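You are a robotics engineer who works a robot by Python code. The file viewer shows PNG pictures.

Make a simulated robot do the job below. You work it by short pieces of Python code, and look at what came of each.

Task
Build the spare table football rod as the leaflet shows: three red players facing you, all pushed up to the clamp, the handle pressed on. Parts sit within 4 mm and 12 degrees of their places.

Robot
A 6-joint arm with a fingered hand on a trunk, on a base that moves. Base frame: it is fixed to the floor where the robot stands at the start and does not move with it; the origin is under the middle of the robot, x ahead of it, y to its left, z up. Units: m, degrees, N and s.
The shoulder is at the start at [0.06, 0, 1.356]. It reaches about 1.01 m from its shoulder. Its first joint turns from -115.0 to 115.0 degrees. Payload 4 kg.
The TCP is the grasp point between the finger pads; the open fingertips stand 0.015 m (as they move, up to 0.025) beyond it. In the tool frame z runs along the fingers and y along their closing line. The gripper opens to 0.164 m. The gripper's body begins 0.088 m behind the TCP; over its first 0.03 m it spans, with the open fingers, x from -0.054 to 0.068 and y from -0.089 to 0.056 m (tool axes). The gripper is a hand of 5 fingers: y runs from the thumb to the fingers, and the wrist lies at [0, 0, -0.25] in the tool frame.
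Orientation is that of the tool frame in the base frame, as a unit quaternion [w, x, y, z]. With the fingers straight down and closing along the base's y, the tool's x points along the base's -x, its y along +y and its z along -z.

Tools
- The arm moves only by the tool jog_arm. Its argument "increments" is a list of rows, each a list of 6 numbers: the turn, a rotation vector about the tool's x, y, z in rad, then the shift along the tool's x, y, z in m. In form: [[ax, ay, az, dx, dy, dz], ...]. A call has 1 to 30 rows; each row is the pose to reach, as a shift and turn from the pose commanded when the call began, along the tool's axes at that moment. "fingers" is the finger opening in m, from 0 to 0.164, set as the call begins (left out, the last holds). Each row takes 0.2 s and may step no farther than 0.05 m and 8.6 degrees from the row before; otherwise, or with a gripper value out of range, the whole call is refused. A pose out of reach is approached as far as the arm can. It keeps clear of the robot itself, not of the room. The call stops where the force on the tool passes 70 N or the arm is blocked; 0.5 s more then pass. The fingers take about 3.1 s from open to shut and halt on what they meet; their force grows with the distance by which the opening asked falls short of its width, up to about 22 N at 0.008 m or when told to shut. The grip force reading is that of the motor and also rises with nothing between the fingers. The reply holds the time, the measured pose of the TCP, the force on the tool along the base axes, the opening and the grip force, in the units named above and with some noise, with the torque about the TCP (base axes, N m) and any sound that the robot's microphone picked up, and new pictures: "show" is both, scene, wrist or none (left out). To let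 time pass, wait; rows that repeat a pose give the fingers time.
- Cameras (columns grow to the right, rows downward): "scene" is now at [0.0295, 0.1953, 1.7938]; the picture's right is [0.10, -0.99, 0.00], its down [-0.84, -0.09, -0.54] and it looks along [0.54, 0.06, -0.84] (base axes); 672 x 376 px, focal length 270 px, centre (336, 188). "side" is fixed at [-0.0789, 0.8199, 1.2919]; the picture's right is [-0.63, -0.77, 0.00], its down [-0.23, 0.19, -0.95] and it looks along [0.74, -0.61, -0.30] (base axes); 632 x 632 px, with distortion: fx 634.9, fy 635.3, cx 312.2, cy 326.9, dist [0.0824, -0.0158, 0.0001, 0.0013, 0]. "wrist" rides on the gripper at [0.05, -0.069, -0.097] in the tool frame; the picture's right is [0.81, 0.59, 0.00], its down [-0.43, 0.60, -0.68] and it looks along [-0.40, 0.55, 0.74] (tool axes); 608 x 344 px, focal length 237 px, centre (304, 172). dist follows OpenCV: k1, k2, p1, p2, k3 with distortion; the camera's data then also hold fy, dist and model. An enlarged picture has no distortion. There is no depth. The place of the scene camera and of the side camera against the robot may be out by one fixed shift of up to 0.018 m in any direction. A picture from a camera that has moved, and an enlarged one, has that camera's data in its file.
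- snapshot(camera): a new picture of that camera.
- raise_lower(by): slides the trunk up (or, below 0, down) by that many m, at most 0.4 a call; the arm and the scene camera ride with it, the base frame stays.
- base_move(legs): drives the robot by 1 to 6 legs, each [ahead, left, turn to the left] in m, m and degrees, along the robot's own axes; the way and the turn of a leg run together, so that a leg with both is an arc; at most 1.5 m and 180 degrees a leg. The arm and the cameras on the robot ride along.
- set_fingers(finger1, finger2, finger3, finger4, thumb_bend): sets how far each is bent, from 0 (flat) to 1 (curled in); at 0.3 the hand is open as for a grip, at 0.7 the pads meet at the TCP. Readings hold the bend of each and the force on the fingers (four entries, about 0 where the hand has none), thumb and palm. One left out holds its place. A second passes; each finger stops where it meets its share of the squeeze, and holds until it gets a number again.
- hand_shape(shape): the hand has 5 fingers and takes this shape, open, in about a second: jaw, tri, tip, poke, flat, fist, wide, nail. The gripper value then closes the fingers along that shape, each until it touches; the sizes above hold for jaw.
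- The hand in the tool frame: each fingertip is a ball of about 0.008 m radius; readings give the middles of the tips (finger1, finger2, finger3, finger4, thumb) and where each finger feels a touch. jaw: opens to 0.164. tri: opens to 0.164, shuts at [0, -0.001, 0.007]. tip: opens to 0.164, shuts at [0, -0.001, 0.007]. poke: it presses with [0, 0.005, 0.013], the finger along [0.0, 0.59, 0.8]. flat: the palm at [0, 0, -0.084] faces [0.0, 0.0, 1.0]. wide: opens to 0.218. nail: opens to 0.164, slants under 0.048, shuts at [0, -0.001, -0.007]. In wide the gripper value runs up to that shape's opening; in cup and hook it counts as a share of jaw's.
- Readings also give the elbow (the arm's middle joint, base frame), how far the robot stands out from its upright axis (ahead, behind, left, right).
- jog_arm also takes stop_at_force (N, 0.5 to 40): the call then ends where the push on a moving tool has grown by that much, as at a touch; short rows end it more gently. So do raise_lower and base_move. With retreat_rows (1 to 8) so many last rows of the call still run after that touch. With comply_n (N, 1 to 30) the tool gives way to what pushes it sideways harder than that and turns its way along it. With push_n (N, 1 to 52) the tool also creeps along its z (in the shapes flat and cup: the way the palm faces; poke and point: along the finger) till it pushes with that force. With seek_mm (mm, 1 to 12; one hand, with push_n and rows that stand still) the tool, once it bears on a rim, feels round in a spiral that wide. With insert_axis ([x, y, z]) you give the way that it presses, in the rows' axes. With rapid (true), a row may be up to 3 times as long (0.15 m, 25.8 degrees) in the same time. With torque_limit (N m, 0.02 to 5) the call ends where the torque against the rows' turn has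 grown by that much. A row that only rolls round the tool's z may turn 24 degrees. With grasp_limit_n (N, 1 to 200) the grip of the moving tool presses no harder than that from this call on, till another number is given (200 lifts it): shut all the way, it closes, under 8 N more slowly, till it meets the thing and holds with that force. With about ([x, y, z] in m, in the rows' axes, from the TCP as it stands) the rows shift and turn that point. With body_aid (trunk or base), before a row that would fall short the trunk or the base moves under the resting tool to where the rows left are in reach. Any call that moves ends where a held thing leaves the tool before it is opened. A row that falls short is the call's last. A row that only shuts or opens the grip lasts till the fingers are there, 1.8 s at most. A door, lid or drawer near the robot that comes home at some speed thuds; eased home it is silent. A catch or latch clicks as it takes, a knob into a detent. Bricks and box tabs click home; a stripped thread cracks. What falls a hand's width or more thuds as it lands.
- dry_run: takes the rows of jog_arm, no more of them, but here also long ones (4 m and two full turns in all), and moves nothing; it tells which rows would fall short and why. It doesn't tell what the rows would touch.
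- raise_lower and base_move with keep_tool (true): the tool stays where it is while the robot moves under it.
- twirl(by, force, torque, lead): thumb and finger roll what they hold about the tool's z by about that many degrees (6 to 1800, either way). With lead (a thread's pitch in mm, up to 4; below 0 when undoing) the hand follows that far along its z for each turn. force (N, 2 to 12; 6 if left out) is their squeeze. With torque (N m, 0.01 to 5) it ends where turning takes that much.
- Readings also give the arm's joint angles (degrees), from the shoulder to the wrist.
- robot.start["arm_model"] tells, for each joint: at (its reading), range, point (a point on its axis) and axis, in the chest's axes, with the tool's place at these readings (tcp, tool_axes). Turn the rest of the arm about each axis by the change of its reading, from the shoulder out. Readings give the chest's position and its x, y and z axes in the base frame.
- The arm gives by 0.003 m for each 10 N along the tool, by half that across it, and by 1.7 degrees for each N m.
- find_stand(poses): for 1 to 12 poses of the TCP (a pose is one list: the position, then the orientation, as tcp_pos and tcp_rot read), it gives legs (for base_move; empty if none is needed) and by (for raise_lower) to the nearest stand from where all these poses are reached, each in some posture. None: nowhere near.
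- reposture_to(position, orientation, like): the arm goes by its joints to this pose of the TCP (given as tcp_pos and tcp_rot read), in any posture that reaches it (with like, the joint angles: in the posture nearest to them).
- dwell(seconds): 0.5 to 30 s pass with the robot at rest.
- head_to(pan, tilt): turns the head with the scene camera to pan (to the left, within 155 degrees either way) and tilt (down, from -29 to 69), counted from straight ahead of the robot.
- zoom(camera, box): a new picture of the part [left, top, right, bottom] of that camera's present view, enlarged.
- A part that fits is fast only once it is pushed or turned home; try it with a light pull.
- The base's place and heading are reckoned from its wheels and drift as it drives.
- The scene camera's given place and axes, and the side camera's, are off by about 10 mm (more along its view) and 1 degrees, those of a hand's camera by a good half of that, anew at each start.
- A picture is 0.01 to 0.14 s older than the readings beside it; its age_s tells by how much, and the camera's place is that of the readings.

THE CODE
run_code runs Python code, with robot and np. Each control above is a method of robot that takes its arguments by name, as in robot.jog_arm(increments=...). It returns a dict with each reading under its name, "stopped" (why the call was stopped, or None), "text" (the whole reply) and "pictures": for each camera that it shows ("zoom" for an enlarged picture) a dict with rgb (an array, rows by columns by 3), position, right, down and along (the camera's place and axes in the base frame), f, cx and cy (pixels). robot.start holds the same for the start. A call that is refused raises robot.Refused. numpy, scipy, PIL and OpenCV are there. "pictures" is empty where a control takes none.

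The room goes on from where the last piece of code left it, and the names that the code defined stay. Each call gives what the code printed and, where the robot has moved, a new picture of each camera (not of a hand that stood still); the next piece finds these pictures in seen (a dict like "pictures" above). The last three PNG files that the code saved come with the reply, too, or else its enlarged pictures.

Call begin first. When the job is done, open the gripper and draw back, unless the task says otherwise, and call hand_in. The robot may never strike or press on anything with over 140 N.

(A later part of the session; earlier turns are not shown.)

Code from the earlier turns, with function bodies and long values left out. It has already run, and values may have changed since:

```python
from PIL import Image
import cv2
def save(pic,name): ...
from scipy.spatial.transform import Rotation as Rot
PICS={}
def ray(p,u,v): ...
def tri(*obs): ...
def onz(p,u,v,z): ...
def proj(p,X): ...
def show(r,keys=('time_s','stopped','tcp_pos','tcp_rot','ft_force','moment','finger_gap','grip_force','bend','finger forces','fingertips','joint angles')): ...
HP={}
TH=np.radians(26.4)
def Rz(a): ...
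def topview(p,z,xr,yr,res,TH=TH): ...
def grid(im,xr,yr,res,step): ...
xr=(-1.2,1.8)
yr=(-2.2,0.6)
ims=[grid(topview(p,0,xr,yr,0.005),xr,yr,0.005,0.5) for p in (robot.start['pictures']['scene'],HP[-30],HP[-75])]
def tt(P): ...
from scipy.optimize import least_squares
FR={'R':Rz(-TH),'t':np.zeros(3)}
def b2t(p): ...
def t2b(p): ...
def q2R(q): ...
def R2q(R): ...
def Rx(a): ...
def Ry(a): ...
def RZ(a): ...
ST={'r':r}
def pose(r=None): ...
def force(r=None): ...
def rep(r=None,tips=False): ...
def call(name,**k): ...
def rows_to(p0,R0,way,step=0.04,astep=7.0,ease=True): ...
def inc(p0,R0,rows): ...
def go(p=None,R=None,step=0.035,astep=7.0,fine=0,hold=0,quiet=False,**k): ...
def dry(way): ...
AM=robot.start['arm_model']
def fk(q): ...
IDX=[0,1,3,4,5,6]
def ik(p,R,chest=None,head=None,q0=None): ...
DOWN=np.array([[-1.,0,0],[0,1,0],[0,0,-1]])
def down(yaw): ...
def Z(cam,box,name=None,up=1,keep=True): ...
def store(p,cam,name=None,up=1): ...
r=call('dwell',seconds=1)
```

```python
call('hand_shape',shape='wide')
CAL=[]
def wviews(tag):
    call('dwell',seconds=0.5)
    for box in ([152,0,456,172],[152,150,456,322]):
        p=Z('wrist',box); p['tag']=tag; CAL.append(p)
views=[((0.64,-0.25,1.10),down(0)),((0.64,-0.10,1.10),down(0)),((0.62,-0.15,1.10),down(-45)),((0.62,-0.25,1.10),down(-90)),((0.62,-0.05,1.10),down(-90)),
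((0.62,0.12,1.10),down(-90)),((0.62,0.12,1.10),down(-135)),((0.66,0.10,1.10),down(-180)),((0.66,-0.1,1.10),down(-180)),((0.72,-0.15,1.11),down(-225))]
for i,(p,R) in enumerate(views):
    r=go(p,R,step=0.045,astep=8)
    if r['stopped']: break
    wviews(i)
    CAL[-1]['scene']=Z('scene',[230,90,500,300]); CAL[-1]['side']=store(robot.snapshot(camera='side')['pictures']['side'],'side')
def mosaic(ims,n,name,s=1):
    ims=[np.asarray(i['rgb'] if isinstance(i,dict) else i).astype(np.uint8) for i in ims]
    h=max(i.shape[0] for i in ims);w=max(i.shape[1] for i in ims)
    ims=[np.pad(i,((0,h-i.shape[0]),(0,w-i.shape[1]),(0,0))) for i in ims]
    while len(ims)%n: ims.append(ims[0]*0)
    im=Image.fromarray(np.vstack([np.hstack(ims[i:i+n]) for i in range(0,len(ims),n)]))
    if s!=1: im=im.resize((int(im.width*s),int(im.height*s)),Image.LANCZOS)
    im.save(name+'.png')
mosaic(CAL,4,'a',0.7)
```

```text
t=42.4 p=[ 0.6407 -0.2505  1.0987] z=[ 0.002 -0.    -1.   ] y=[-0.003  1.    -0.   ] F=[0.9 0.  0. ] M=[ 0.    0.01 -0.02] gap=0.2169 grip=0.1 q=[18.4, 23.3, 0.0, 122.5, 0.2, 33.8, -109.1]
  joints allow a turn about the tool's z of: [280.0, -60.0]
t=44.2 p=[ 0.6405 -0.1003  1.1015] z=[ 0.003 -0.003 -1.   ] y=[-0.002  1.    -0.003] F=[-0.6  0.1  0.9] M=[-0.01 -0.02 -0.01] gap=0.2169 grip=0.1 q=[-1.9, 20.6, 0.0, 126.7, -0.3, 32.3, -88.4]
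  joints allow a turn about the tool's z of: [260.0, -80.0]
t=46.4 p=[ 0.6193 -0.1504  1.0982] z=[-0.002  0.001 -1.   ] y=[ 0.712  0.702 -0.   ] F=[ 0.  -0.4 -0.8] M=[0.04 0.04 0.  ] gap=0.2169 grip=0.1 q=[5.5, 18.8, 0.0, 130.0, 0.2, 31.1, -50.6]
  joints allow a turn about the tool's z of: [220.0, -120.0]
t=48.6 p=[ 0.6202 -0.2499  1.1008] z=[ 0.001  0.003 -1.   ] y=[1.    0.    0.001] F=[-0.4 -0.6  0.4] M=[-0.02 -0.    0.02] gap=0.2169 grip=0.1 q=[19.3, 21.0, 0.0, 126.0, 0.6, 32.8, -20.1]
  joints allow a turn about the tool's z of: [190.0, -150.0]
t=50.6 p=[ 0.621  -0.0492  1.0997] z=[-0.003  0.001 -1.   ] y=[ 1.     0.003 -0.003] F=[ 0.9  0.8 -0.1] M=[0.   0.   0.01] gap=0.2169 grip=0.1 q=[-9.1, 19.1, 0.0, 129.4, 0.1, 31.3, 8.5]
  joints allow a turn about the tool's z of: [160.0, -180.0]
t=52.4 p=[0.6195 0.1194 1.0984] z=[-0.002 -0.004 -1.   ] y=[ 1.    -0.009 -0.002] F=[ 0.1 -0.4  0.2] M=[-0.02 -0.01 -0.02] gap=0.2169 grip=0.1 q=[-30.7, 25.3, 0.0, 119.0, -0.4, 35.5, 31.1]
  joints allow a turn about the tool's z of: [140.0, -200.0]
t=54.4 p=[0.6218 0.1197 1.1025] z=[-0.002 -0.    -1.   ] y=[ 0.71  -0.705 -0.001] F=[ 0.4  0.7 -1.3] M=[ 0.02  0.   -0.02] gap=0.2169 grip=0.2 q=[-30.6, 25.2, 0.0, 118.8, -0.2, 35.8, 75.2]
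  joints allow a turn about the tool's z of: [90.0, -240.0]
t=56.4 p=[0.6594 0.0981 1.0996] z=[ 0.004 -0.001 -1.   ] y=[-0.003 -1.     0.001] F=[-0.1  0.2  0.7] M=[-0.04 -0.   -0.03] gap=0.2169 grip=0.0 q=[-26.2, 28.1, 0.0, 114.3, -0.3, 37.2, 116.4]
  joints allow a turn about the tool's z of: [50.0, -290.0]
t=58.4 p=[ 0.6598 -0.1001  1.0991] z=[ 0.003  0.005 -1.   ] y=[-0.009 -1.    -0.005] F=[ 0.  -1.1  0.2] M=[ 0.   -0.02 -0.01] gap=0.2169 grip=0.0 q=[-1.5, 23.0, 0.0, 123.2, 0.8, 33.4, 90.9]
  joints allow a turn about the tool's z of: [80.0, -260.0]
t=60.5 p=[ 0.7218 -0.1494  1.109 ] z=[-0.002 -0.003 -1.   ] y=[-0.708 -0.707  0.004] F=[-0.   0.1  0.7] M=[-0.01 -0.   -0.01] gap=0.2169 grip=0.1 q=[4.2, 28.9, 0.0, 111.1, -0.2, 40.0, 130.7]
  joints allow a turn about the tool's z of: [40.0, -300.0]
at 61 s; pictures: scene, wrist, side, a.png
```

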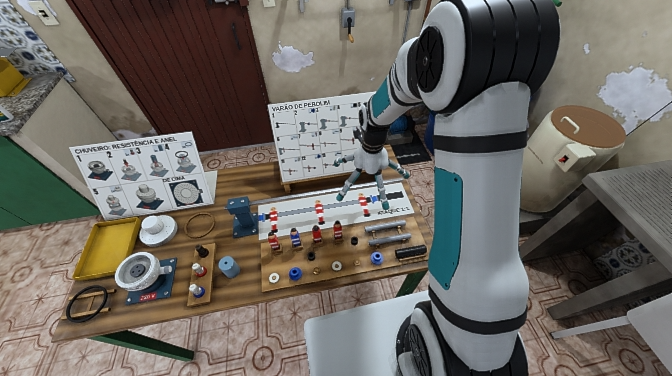

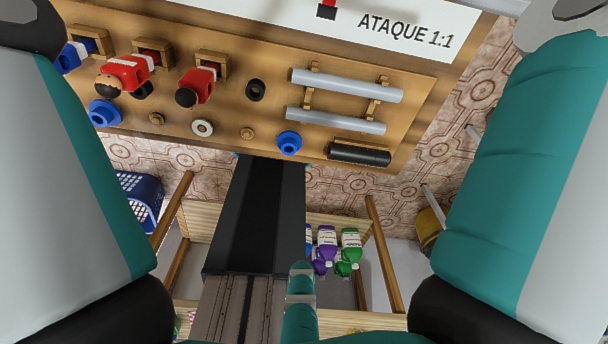

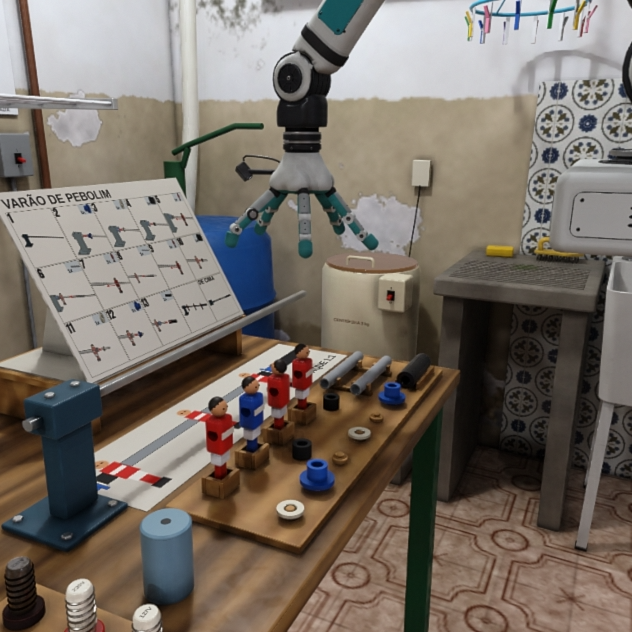

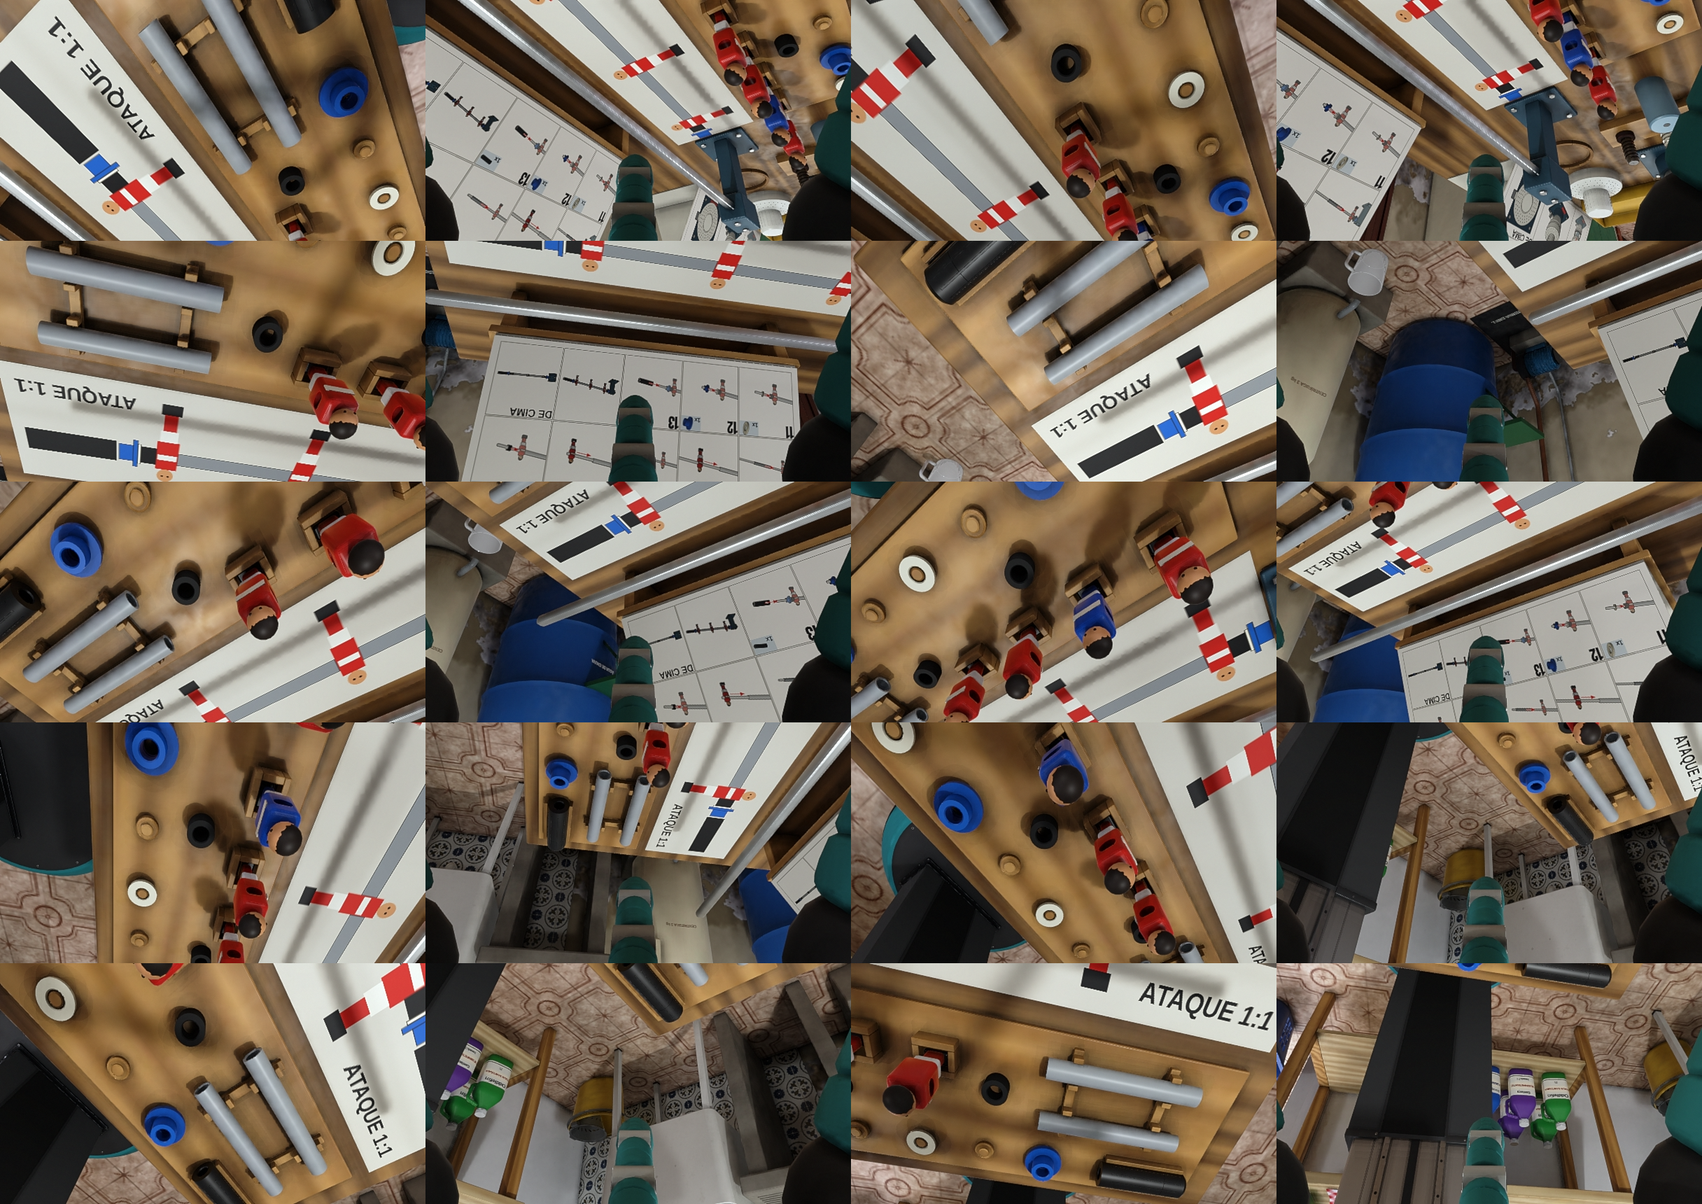

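```python
views=[((0.72,-0.20,1.13),Rx(30)@down(-180)),((0.70,-0.2,1.14),Ry(-25)@down(-135)),((0.68,-0.22,1.14),Ry(-30)@down(-90)),((0.70,-0.25,1.14),Ry(20)@down(-54)),((0.72,-0.3,1.14),Rx(-30)@down(-20)),((0.72,-0.15,1.14),Rx(-30)@down(0)),((0.70,0.1,1.14),Ry(15)@down(-54)),((0.72,0.05,1.12),down(20)),((0.74,-0.33,1.10),down(-20))]
for p,R in views: print(ik(p,R))
for i,(p,R) in enumerate(views):
    r=go(p,R,step=0.045,astep=8)
    if r['stopped']: break
    wviews(10+i)
    CAL[-1]['scene']=Z('scene',[230,90,500,300]); CAL[-1]['side']=store(robot.snapshot(camera='side')['pictures']['side'],'side')
mosaic(CAL[20:],4,'a',0.7)
```

```text
(array([ 23.3,  35.4,   0. , 102.3,  32.2,  59.5,  45.4]), np.True_, 0.0)
(array([ 13.5,  14.6,   0. , 132.8,  36.3,   9.9,  -3.5]), np.True_, 0.0)
(array([ 18.3,  12.5,   0. , 138.4, -91.5,  -9.3,  75.3]), np.True_, 0.0)
(array([ 13.8,  37.2,   0. ,  93.8,  -5.1,  68.2, -47.4]), np.True_, 0.0)
(array([  7.2,  29.5,   0. , 110.7, -44.6,  44.8, 316.3]), False, 0.0)
(array([-10.1,  29.8,   0. , 110.1, -38.5,  52.4, 307.1]), False, 0.0)
(array([-21.7,  36.8,   0. ,  93.4,   5.9,  63.7, -17.9]), np.True_, 0.0)
(array([-18.3,  30.4,   0. , 106.4,  -0.1,  42.9, 268.1]), False, 0.0)
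(array([ 22.9,  37.5,   0. ,  97.9,   0.2,  44.5, 266.6]), False, 0.0)
t=63.5 p=[ 0.7181 -0.2006  1.1292] z=[ 0.002  0.5   -0.866] y=[ 0.002 -0.866 -0.5  ] F=[-0.2 -0.4  0.4] M=[ 0.   -0.04  0.04] gap=0.2169 grip=0.1 q=[23.3, 34.9, 0.0, 103.1, 32.6, 59.1, 44.9]
  joints allow a turn about the tool's z of: [120.0, -210.0]
t=66.6 p=[ 0.7007 -0.2003  1.1416] z=[ 0.42  -0.003 -0.907] y=[ 0.645 -0.702  0.301] F=[ 0.1  0.5 -0.1] M=[-0.05 -0.01 -0.01] gap=0.2169 grip=0.2 q=[13.2, 14.4, 0.0, 132.8, 34.1, 9.9, -1.4]
  joints allow a turn about the tool's z of: [170.0, -170.0]
t=68.9 p=[ 0.6803 -0.2196  1.1381] z=[ 0.498  0.003 -0.867] y=[ 0.867 -0.005  0.498] F=[-0.1  0.  -0.2] M=[0.   0.03 0.02] gap=0.2169 grip=0.1 q=[18.2, 12.5, 0.0, 138.4, 87.8, 9.4, -103.7]
  joints allow a turn about the tool's z of: [280.0, -70.0]
t=71.8 p=[ 0.6995 -0.2522  1.1398] z=[-0.344 -0.002 -0.939] y=[ 0.757  0.591 -0.278] F=[-0.5  0.5  0. ] M=[-0.02  0.02  0.  ] gap=0.2169 grip=0.1 q=[13.8, 36.8, 0.0, 94.4, -5.1, 68.1, -47.6]
  joints allow a turn about the tool's z of: [220.0, -120.0]
t=73.9 p=[ 0.7191 -0.2986  1.1409] z=[-0.002 -0.501 -0.865] y=[ 0.339  0.814 -0.472] F=[-0.  -0.3  0.2] M=[0.01 0.02 0.01] gap=0.2169 grip=0.1 q=[6.9, 29.1, 0.0, 110.9, -44.5, 45.0, -43.8]
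  joints allow a turn about the tool's z of: [210.0, -130.0]
t=75.7 p=[ 0.7197 -0.1503  1.1387] z=[ 0.002 -0.503 -0.864] y=[ 0.004  0.864 -0.503] F=[ 0.4  0.  -0.4] M=[-0.02  0.01  0.01] gap=0.2169 grip=0.1 q=[-10.3, 29.7, 0.0, 110.4, -38.8, 52.2, -52.2]
  joints allow a turn about the tool's z of: [220.0, -120.0]
t=78.3 p=[0.6986 0.1022 1.1411] z=[-0.263 -0.002 -0.965] y=[ 0.776  0.593 -0.213] F=[-0.5 -1.4 -1.1] M=[0.04 0.04 0.02] gap=0.2169 grip=0.0 q=[-21.8, 36.5, 0.0, 93.4, 6.1, 64.2, -18.2]
  joints allow a turn about the tool's z of: [190.0, -150.0]
t=81.2 p=[0.7193 0.0484 1.1201] z=[ 0.006 -0.    -1.   ] y=[-0.336  0.942 -0.002] F=[0.  0.1 0.3] M=[-0.02 -0.01 -0.01] gap=0.2169 grip=0.1 q=[-18.1, 29.9, 0.0, 107.0, -0.1, 42.4, -91.9]
  joints allow a turn about the tool's z of: [260.0, -80.0]
t=84.6 p=[ 0.7428 -0.3307  1.0993] z=[-0.001 -0.002 -1.   ] y=[ 0.34   0.941 -0.002] F=[ 0.2 -0.1  0.2] M=[ 0.02  0.01 -0.01] gap=0.2169 grip=0.1 q=[22.8, 37.5, 0.0, 97.6, 0.1, 44.8, -93.3]
  joints allow a turn about the tool's z of: [260.0, -80.0]
at 85 s; pictures: scene, wrist, side, a.png
```

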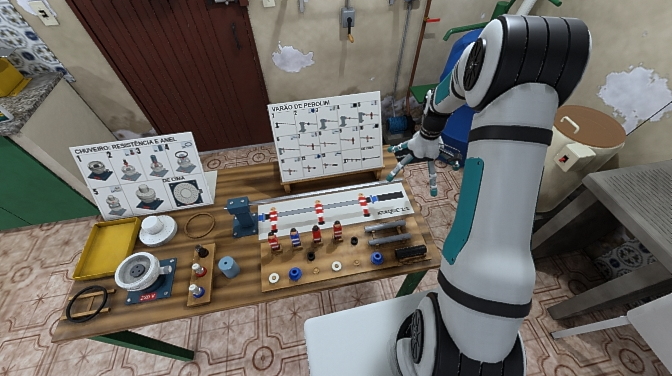

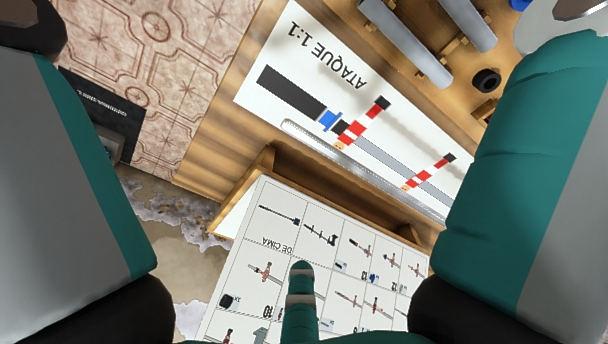

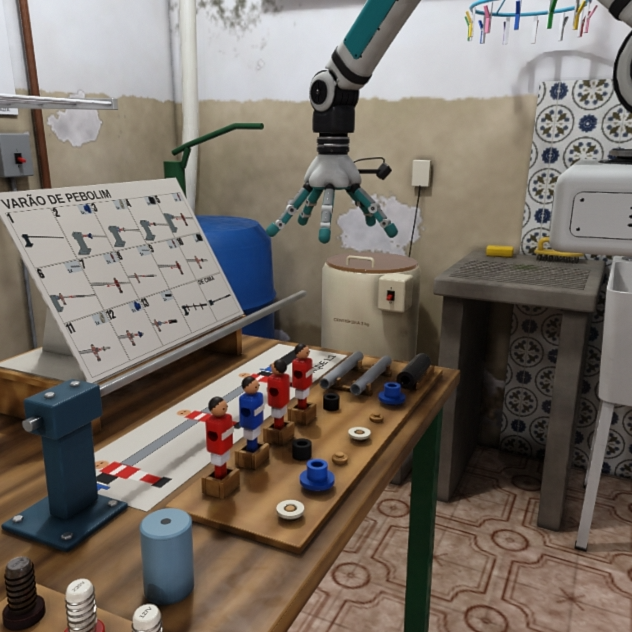

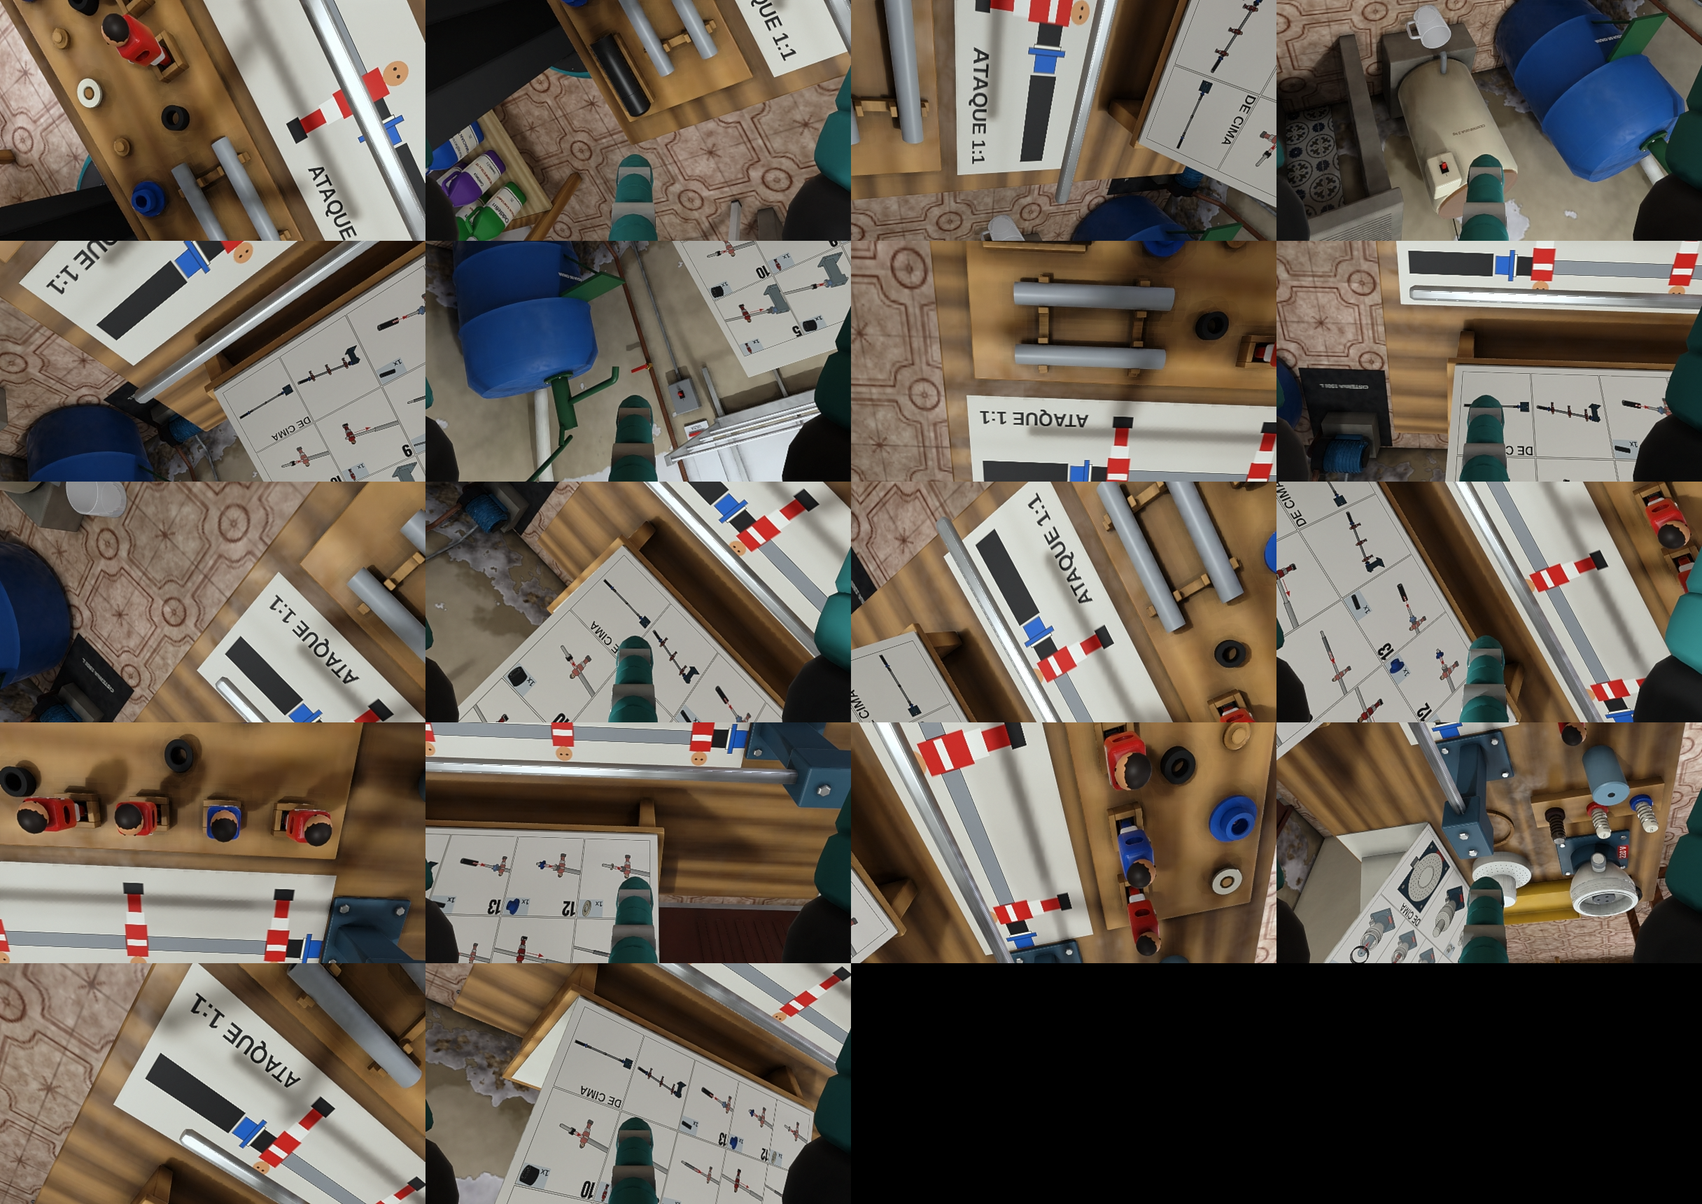

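```python
sift=cv2.SIFT_create(contrastThreshold=0.02,enable_precise_upscale=True) if 'enable_precise_upscale' in (cv2.SIFT_create.__doc__ or '') else cv2.SIFT_create(contrastThreshold=0.02)
print(cv2.__version__,'enable_precise_upscale' in (cv2.SIFT_create.__doc__ or ''))
def feats(p):
    if 'kp' not in p:
        g=cv2.cvtColor(p['rgb'],cv2.COLOR_RGB2GRAY); k,d=sift.detectAndCompute(g,None)
        p['kp']=np.array([x.pt for x in k])+0.5; p['ks']=np.array([x.size for x in k]); d=np.sqrt(d/(d.sum(1,keepdims=True)+1e-9)); p['des']=d.astype(np.float32)
    return p['kp'],p['des']
def camR(p):
    R=np.stack([p['right'],p['down'],p['along']],1); U,_,V=np.linalg.svd(R); return U@V
def nrm(p,uv): return np.c_[(uv[:,0]-p['cx'])/p['f'],(uv[:,1]-p['cy'])/p['f'],np.ones(len(uv))]
bf=cv2.BFMatcher()
M=[]
for i,a in enumerate(CAL):
    for j,b in enumerate(CAL):
        if j<=i or a['tag']==b['tag']: continue
        ka,da=feats(a);kb,db=feats(b)
        m=[x for x,y in bf.knnMatch(da,db,k=2) if x.distance<0.75*y.distance]
        for x in m:
            if a['ks'][x.queryIdx]<14: M.append((i,j,*nrm(a,ka[[x.queryIdx]])[0],*nrm(b,kb[[x.trainIdx]])[0]))
M=np.array(M);print(len(M))
CR=np.array([camR(p) for p in CAL]);CP=np.array([p['position'] for p in CAL])
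def res(x,M,full=False):
    dR=Rot.from_rotvec(x[:3]).as_matrix();R=CR@dR;P=CP+CR@x[3:6]
    i=M[:,0].astype(int);j=M[:,1].astype(int);s=np.array([1+x[6],1+x[6],1])
    a=np.einsum('nij,nj->ni',R[i],M[:,2:5]*s);b=np.einsum('nij,nj->ni',R[j],M[:,5:8]*s)
    a/=np.linalg.norm(a,axis=1)[:,None];b/=np.linalg.norm(b,axis=1)[:,None]
    w=P[j]-P[i];c=(a*b).sum(1);wa=(w*a).sum(1);wb=(w*b).sum(1)
    ta=(wa-c*wb)/(1-c*c+1e-12);tb=(c*wa-wb)/(1-c*c+1e-12)
    n=np.cross(a,b);n/=np.linalg.norm(n,axis=1)[:,None]+1e-12
    e=(w*n).sum(1)/np.sqrt(ta**2+tb**2)*474
    if full: return e,ta,tb,P[i]+a*ta[:,None]
    return e
e,ta,tb,X=res(np.zeros(7),M,True)
M1=M[(abs(e)<15)&(ta>0.12)&(tb>0.12)&(ta<2.5)&(tb<2.5)];print(len(M1))
x=np.zeros(7)
for sc in (3,1,0.5):
    s=least_squares(res,x,args=(M1,),loss='cauchy',f_scale=sc,x_scale=0.005);x=s.x
    e=res(x,M1);print(np.degrees(x[:3]),x[3:6]*1000,x[6],np.median(abs(e)),(abs(e)<1).sum())
print(np.sqrt(np.diag(np.linalg.inv(s.jac.T@s.jac)))*0.5*1000)
WC=x.copy()
```

```text
4.12.0 True
26966
16264
[ 0.1686 -0.0887 -0.0749] [2.2767 5.1306 5.5381] -0.0005003988055861176 0.37543209774751035 13664
[ 0.1689 -0.0855 -0.0937] [2.3399 5.1897 5.7089] 8.420191701995626e-05 0.36715908341712955 13633
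[ 0.1666 -0.0848 -0.0991] [2.359  5.191  5.7033] 0.0002950599722287612 0.3659765081018824 13616
[0.0677 0.0644 0.071  0.0322 0.0423 0.0825 0.1597]
at 85 s; pictures: none, as the robot has not moved
```

```python
def fixcam(p,x):
    if p.get('fixed'): return p
    R=camR(p); p['raw']=(p['position'].copy(),R.copy()); p['position']=p['position']+R@x[3:6]; R=R@Rot.from_rotvec(x[:3]).as_matrix()
    p['right'],p['down'],p['along']=R[:,0],R[:,1],R[:,2]; p['fixed']=True; return p
e,ta,tb,X=res(WC,M1,True)
for p in CAL: fixcam(p,WC)
CORR={'wrist':WC}
_store=store
def store(p,cam,name=None,up=1):
    p=_store(p,cam,name,up)
    if cam in CORR: fixcam(p,CORR[cam])
    return p
i=M1[:,0].astype(int);j=M1[:,1].astype(int)
bl=np.linalg.norm(CP[i]-CP[j],axis=1)
good=(abs(e)<0.7)&(bl>0.12)
Xg=X[good]
def fitplane(P):
    f=lambda a:P[:,2]-(a[0]+a[1]*(P[:,0]-0.8)+a[2]*P[:,1])
    a=np.linalg.lstsq(np.c_[np.ones(len(P)),P[:,0]-0.8,P[:,1]],P[:,2],rcond=None)[0]
    for sc in(0.005,0.001,0.0005): a=least_squares(f,a,loss='cauchy',f_scale=sc).x
    return a,np.median(abs(f(a))),len(P)
print('paper',fitplane(Xg[(Xg[:,0]>0.74)&(Xg[:,0]<0.87)&(abs(Xg[:,2]-0.85)<0.02)&(Xg[:,1]>-0.38)&(Xg[:,1]<0.25)]))
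L=Xg[(Xg[:,0]>0.92)&(Xg[:,0]<1.2)&(Xg[:,2]>0.9)&(Xg[:,2]<1.3)&(Xg[:,1]>-0.38)&(Xg[:,1]<0.25)]
print('leaflet',fitplane(L),np.percentile(L,[1,99],axis=0))
def top(p,z,xr,yr,res): return topview(p,z,xr,yr,res,TH=0)
xr=(0.5,0.95);yr=(-0.45,0.35)
def blend(pics,z,xr,yr,res):
    A=np.array([top(p,z,xr,yr,res) for p in pics]).astype(np.float32); A[(A.sum(-1)==0)]=np.nan
    return np.nan_to_num(np.nanmedian(A,0)).astype(np.uint8)
import warnings; warnings.filterwarnings('ignore')
im=blend(CAL,0.85,xr,yr,0.0005); Image.fromarray(grid(im,xr,yr,0.0005,0.05)).save('a.png')
```

```text
paper (array([ 0.8514, -0.0054, -0.0001]), np.float64(0.0010519105572385223), 2738)
leaflet (array([ 0.7246,  1.7176, -0.055 ]), np.float64(0.0014976473673375956), 1320) [[ 0.9353 -0.2744  0.9623]
 [ 0.9926  0.0875  1.0532]]
at 85 s; pictures: a.png
```

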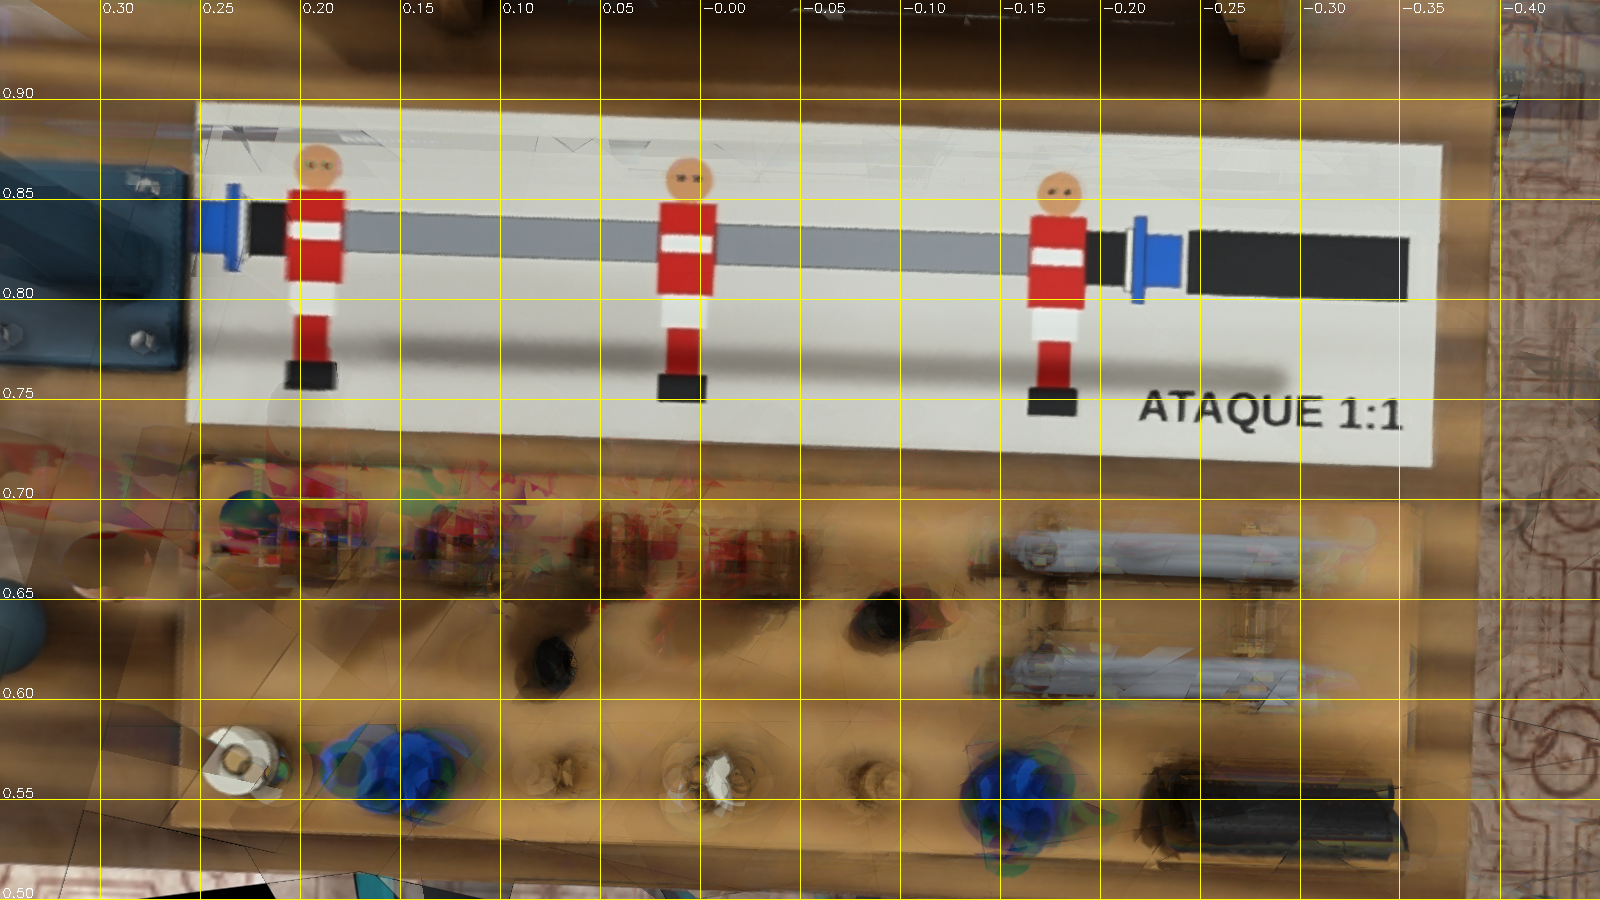

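```python
from scipy.sparse import lil_matrix
tags=np.array([p['tag'] for p in CAL]);NT=tags.max()+1
CR=np.array([camR(p) for p in CAL]);CP=np.array([p['position'] for p in CAL])
print('pose jitter between two zooms of a view',np.abs(CP[0::2]-CP[1::2]).max(0),np.degrees([Rot.from_matrix(a.T@b).magnitude() for a,b in zip(CR[0::2],CR[1::2])]).round(3))
e,ta,tb,X=res(np.zeros(7),M1,True)
M2=M1[abs(e)<3]
rng=np.random.default_rng(0);M2=M2[rng.permutation(len(M2))[:8000]]
def res2(x,M,full=False):
    x=x.reshape(NT,6);R=Rot.from_rotvec(x[tags,:3]).as_matrix()@CR;P=CP+x[tags,3:]
    i=M[:,0].astype(int);j=M[:,1].astype(int)
    a=np.einsum('nij,nj->ni',R[i],M[:,2:5]);b=np.einsum('nij,nj->ni',R[j],M[:,5:8])
    a/=np.linalg.norm(a,axis=1)[:,None];b/=np.linalg.norm(b,axis=1)[:,None]
    w=P[j]-P[i];c=(a*b).sum(1);wa=(w*a).sum(1);wb=(w*b).sum(1)
    ta=(wa-c*wb)/(1-c*c+1e-12);tb=(c*wa-wb)/(1-c*c+1e-12)
    n=np.cross(a,b);n/=np.linalg.norm(n,axis=1)[:,None]+1e-12
    e=(w*n).sum(1)/np.sqrt(ta**2+tb**2)*474
    if full: return e,ta,tb,P[i]+a*ta[:,None]
    er=np.sign(e)*np.sqrt(np.log1p((e/0.4)**2))
    return np.r_[er,(x[:,:3]/0.003).ravel(),(x[:,3:]/0.001).ravel()]
s=least_squares(res2,np.zeros(NT*6),args=(M2,),x_scale=0.001,max_nfev=25)
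xv=s.x.reshape(NT,6)
for t in range(NT): print(t,np.degrees(xv[t,:3]).round(2),(xv[t,3:]*1000).round(1),CAL[2*t]['q'])
e,ta,tb,X=res2(s.x,M1,True);print(np.median(abs(e)))
good=(abs(e)<0.5)&(bl>0.12);Xg=X[good]
print('paper',fitplane(Xg[(Xg[:,0]>0.74)&(Xg[:,0]<0.87)&(abs(Xg[:,2]-0.85)<0.02)&(Xg[:,1]>-0.38)&(Xg[:,1]<0.25)]))
L=Xg[(Xg[:,0]>0.92)&(Xg[:,0]<1.2)&(Xg[:,2]>0.9)&(Xg[:,2]<1.3)&(Xg[:,1]>-0.38)&(Xg[:,1]<0.25)]
print('leaflet',fitplane(L))
```

```text
pose jitter between two zooms of a view [0. 0. 0.] [0. 0. 0. 0. 0. 0. 0. 0. 0. 0. 0. 0. 0. 0. 0. 0. 0. 0. 0.]
0 [-0.07 -0.08 -0.04] [0.2 0.8 0.5] [18.3, 23.2, 0.0, 122.6, 0.1, 33.8, -108.9]
1 [0.02 0.16 0.04] [ 0.9  0.4 -0.3] [-1.8, 20.6, 0.0, 126.7, -0.1, 32.3, -88.6]
2 [-0.    0.13  0.01] [ 0.9 -0.5  0.7] [5.5, 18.8, 0.0, 129.9, 0.1, 31.2, -50.8]
3 [-0.   -0.03 -0.04] [-0.3 -0.3  0.6] [19.2, 21.0, 0.0, 126.0, 0.5, 32.8, -20.1]
4 [ 0.12  0.01 -0.04] [ 0.  -0.3  0.1] [-9.1, 19.0, 0.0, 129.4, 0.3, 31.3, 8.4]
5 [ 0.06 -0.09 -0.03] [-0.8  0.5  0.1] [-30.6, 25.3, 0.0, 119.0, -0.1, 35.4, 30.8]
6 [ 0.13 -0.07 -0.06] [-0.2 -0.1  0.3] [-30.6, 25.2, 0.0, 118.8, -0.2, 35.8, 75.0]
7 [-0.06 -0.02 -0.06] [-1.6 -0.1 -0.6] [-26.3, 28.1, 0.0, 114.3, -0.4, 37.2, 116.3]
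8 [-0.08 -0.1  -0.07] [ 0.   0.6 -0.6] [-1.7, 22.9, 0.0, 123.2, 0.4, 33.4, 91.4]
9 [-0.08 -0.03  0.04] [ 0.6  0.7 -0.2] [4.1, 28.9, 0.0, 111.1, -0.2, 39.9, 130.6]
10 [ 0.03 -0.11 -0.06] [-0.6 -0.5  0.1] [23.4, 34.9, 0.0, 103.1, 32.6, 59.1, 44.9]
11 [ 0.07 -0.05  0.03] [-0.4 -0.4  0. ] [13.2, 14.4, 0.0, 132.8, 34.1, 9.9, -1.3]
12 [ 0.01 -0.01 -0.07] [ 1.2 -0.9 -0.2] [18.2, 12.5, 0.0, 138.4, 87.7, 9.4, -103.6]
13 [0.02 0.02 0.01] [-0.3 -0.5  0.8] [13.8, 36.8, 0.0, 94.4, -5.1, 68.0, -47.5]
14 [-0.03  0.03  0.01] [-0.1 -0.2 -0.5] [6.9, 29.1, 0.0, 110.9, -44.5, 45.1, -43.7]
15 [-0.04  0.05 -0.03] [ 0.8  0.3 -0.5] [-10.2, 29.6, 0.0, 110.4, -38.8, 52.2, -52.2]
16 [ 0.06 -0.05 -0.02] [-0.5  0.5 -0.3] [-21.8, 36.5, 0.0, 93.5, 6.2, 64.0, -18.4]
17 [-0.06  0.11  0.02] [ 0.8 -0.   0.3] [-18.1, 29.9, 0.0, 107.0, -0.2, 42.6, -91.9]
18 [-0.02  0.02 -0.08] [-0.6  0.2 -0.4] [22.8, 37.5, 0.0, 97.6, 0.1, 44.8, -93.3]
0.11877586603978804
paper (array([ 0.8509, -0.0008, -0.0004]), np.float64(0.0004230764533376119), 3225)
leaflet (array([ 0.7213,  1.7322, -0.0603]), np.float64(0.0006227282292090575), 1676)
at 85 s; pictures: none, as the robot has not moved
```

```python
for p in CAL:
    if 'ba' not in p:
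        t=p['tag'];R=Rot.from_rotvec(xv[t,:3]).as_matrix()@camR(p);p['position']=p['position']+xv[t,3:];p['right'],p['down'],p['along']=R[:,0],R[:,1],R[:,2];p['ba']=1
xr=(0.70,0.92);yr=(-0.40,0.28)
im=blend(CAL,0.8509,xr,yr,0.0004); g=im.astype(float).min(-1)
# paper's near edge
cols=np.arange(100,1550,10);ed=[]
for c in cols:
    v=g[:,c-3:c+4].mean(1);d=v[2:]-v[:-2];k=400+np.argmin(d[400:540]);w=-d[k-3:k+4];ed.append((w*(np.arange(k-3,k+4)+1)).sum()/w.sum())
a=np.polyfit(yr[1]-cols*0.0004,xr[1]-np.array(ed)*0.0004,1);print(a,np.degrees(np.arctan(a[0])))
dth=-np.arctan(a[0])
def rotframe(dth,pics):
    Q=Rz(-dth)
    for p in pics:
        p['position']=Q@p['position']
        for k in('right','down','along'): p[k]=Q@p[k]
        p['tcp']=(Q@p['tcp'][0],Q@p['tcp'][1])
    FR['R']=Q@FR['R'];FR['t']=Q@FR['t']
rotframe(dth,CAL+[p[k] for p in CAL for k in('scene','side') if k in p])
xr=(0.74,0.93);yr=(-0.36,0.32)
im=blend(CAL,0.8509,xr,yr,0.0004); Image.fromarray(grid(im,xr,yr,0.0004,0.05)).save('a.png')
Z('wrist',[255,95,345,146],'b',2)
rep()
```

```text
[0.0218 0.7301] 1.2494224096557969
t=85.1 p=[ 0.75   -0.3144  1.0993] z=[-0.001 -0.002 -1.   ] y=[ 0.319  0.948 -0.002] F=[ 0.5 -0.4 -0.3] M=[0.03 0.01 0.01] gap=0.2169 grip=0.0 q=[22.8, 37.5, 0.0, 97.6, 0.1, 44.8, -93.3]
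  mean force: [0.17, 0.1, -0.09]
at 85 s; pictures: a.png, b.png
```

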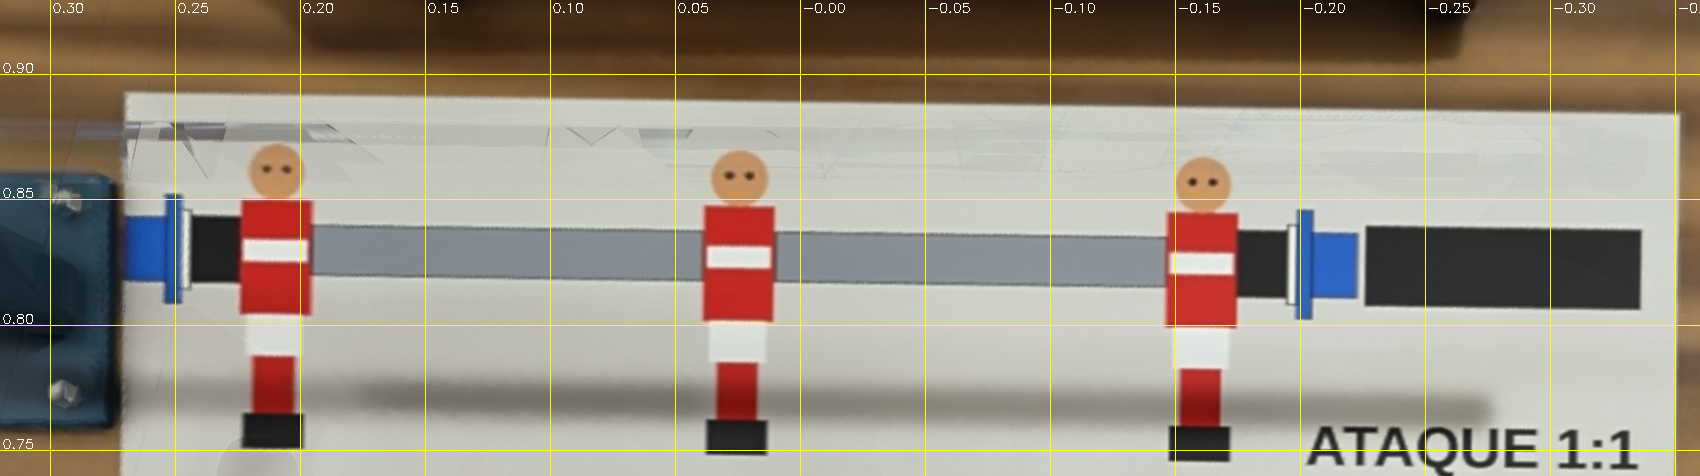

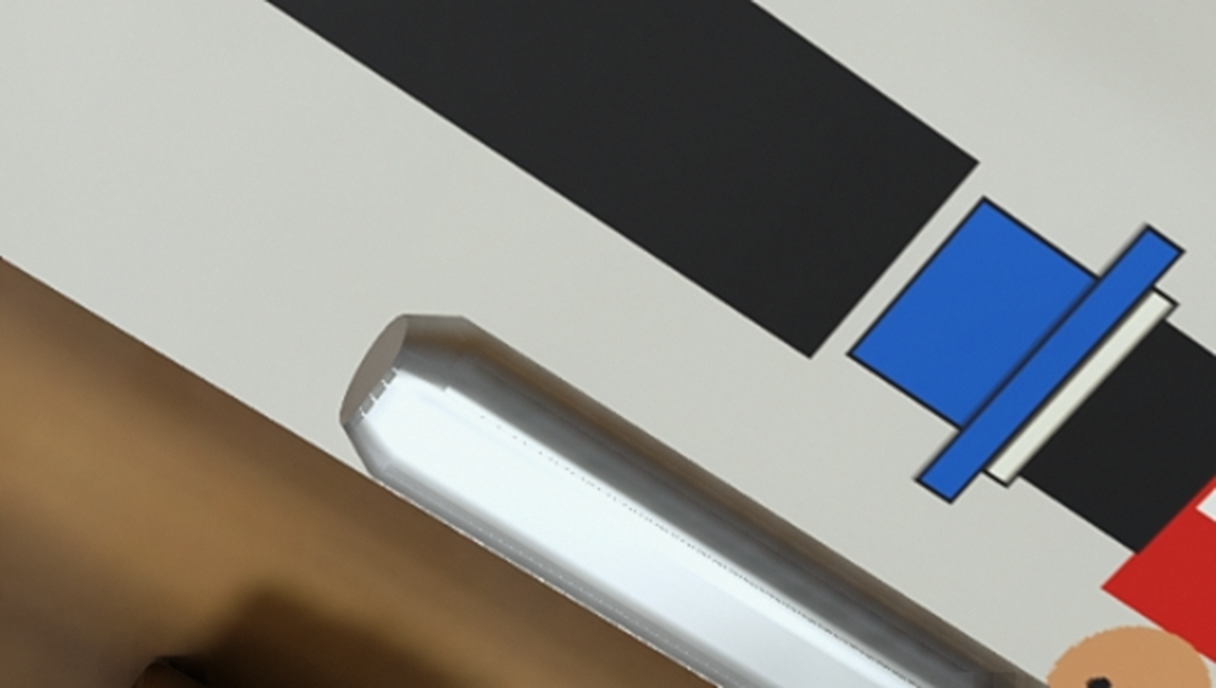

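```python
xr=(0.74,0.93);yr=(-0.36,0.32)
g=im.astype(float).min(-1)
cols=np.arange(1250,1660,10).tolist()+np.arange(300,1250,10).tolist();ed=[]
for c in cols:
    v=g[:,c-3:c+4].mean(1);d=v[2:]-v[:-2];k=80+np.argmax(d[80:125]);w=d[k-3:k+4];ed.append((w*(np.arange(k-3,k+4)+1)).sum()/w.sum())
a=np.polyfit(yr[1]-np.array(cols)*0.0004,xr[1]-np.array(ed)*0.0004,1);print(a,np.degrees(np.arctan(a[0])))
rotframe(-np.arctan(a[0]),CAL+[p[k] for p in CAL for k in('scene','side') if k in p]+[PICS['b']])
print(FR)
def sample(p,P):
    d=P-p['position'];zz=d@p['along'];zz=np.where(zz>0.01,zz,np.nan)
    u=p['cx']+p['f']*(d@p['right'])/zz;v=p['cy']+p['f']*(d@p['down'])/zz
    return cv2.remap(p['rgb'],np.nan_to_num(u-0.5,nan=-9).astype(np.float32),np.nan_to_num(v-0.5,nan=-9).astype(np.float32),cv2.INTER_CUBIC)
def strip(p,x0,z0,yr=(-0.35,0.3),res=0.0005,hw=0.02,rs=0.0005):
    c=p['position'];d=np.array([x0-c[0],0,z0-c[2]]);d/=np.linalg.norm(d);n=np.array([-d[2],0,d[0]])
    ys=np.arange(yr[1],yr[0],-res);s=np.arange(hw,-hw,-rs)
    P=np.array([x0,0,z0])+ys[None,:,None]*np.array([0,1,0])+s[:,None,None]*n
    return sample(p,P),n
ims=[]
for t in range(NT):
    a,n=strip(CAL[2*t],0.826,0.99);b,n=strip(CAL[2*t+1],0.826,0.99);c=np.where(a.sum(-1,keepdims=True)>0,a,b).astype(np.uint8).copy()
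    if (c.sum(-1)>0).mean()<0.15: continue
    c[40,::6]=(255,0,0);cv2.putText(c,f'{t} {np.degrees(np.arctan2(n[2],n[0])):.0f}',(2,15),0,0.5,(255,255,0),1);ims.append(c)
mosaic(ims,1,'a')
```

```text
[0.0139 0.8895] 0.794739888346042
{'R': array([[ 0.911 ,  0.4124,  0.    ],
       [-0.4124,  0.911 ,  0.    ],
       [ 0.    ,  0.    ,  1.    ]]), 't': array([0., 0., 0.])}
at 85 s; pictures: a.png
```

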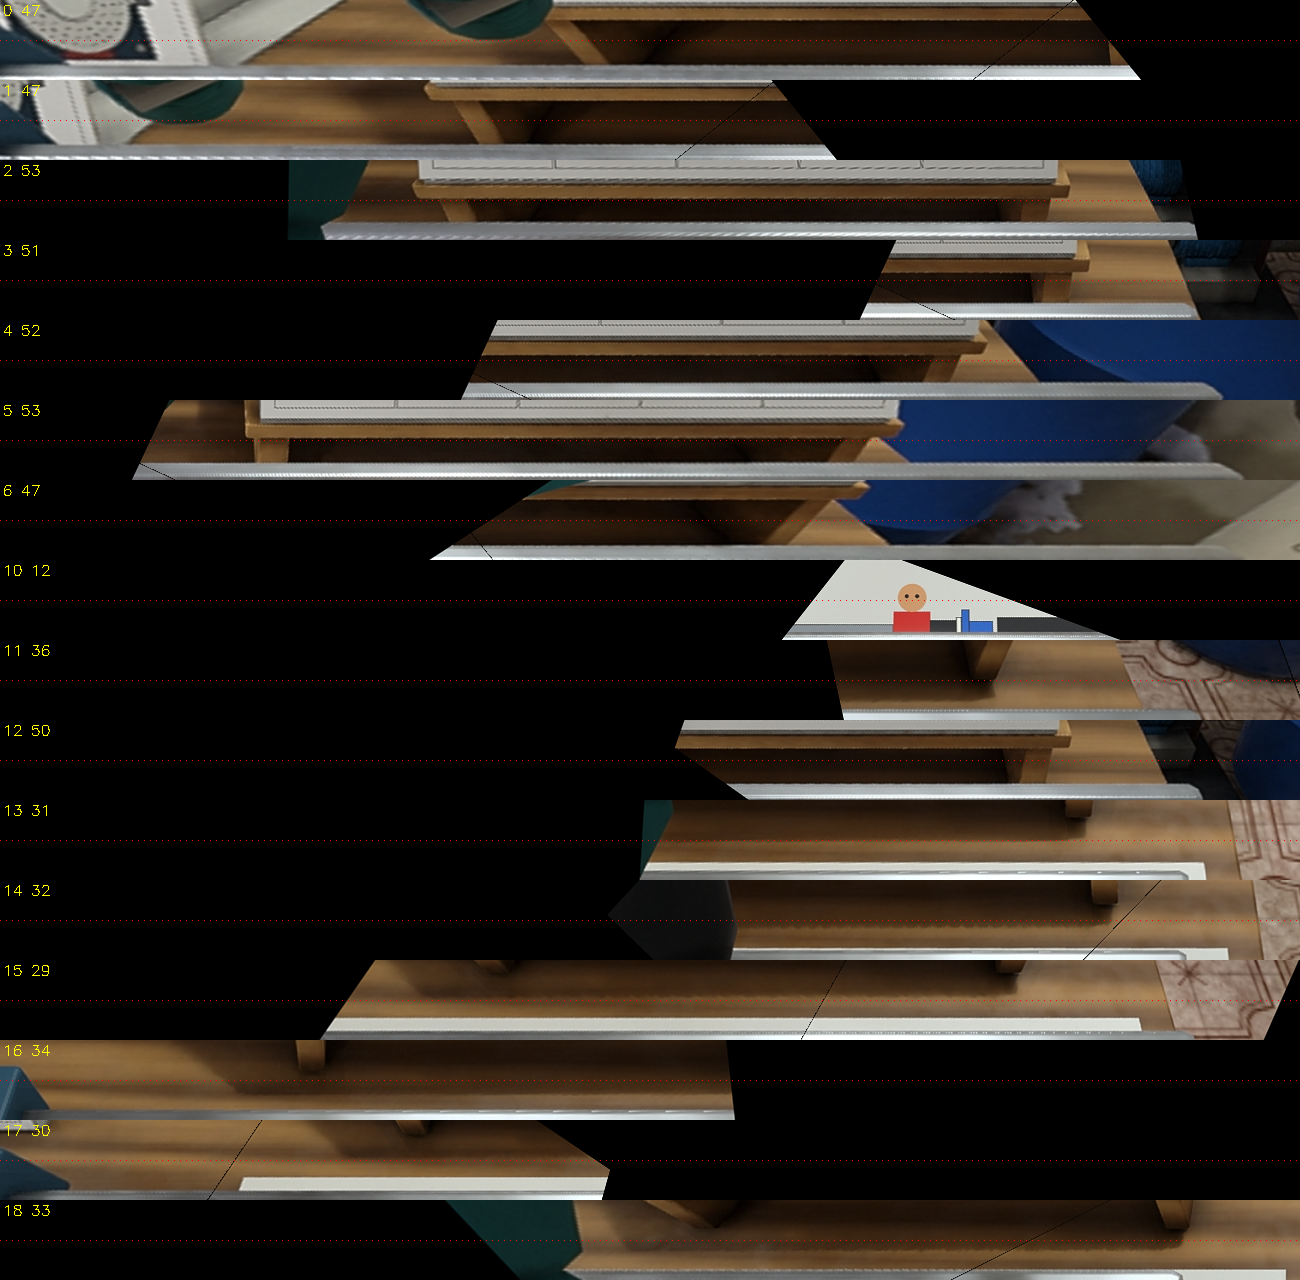

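```python
ims=[];obs=[]
x0,z0=0.803,0.985
for t in (2,3,4,5,10,11,12,13,15,16,18):
    a,n=strip(CAL[2*t],x0,z0,hw=0.012,rs=0.0002);b,n=strip(CAL[2*t+1],x0,z0,hw=0.012,rs=0.0002);c=np.where(a.sum(-1,keepdims=True)>0,a,b).astype(np.uint8).copy()
    for k in (25,60,95): c[k,::8]=(255,0,0)
    cv2.putText(c,f'{t} {np.degrees(np.arctan2(n[2],n[0])):.0f}',(2,15),0,0.5,(255,255,0),1);ims.append(c)
mosaic(ims,1,'a')
```

```text
at 85 s; pictures: a.png
```

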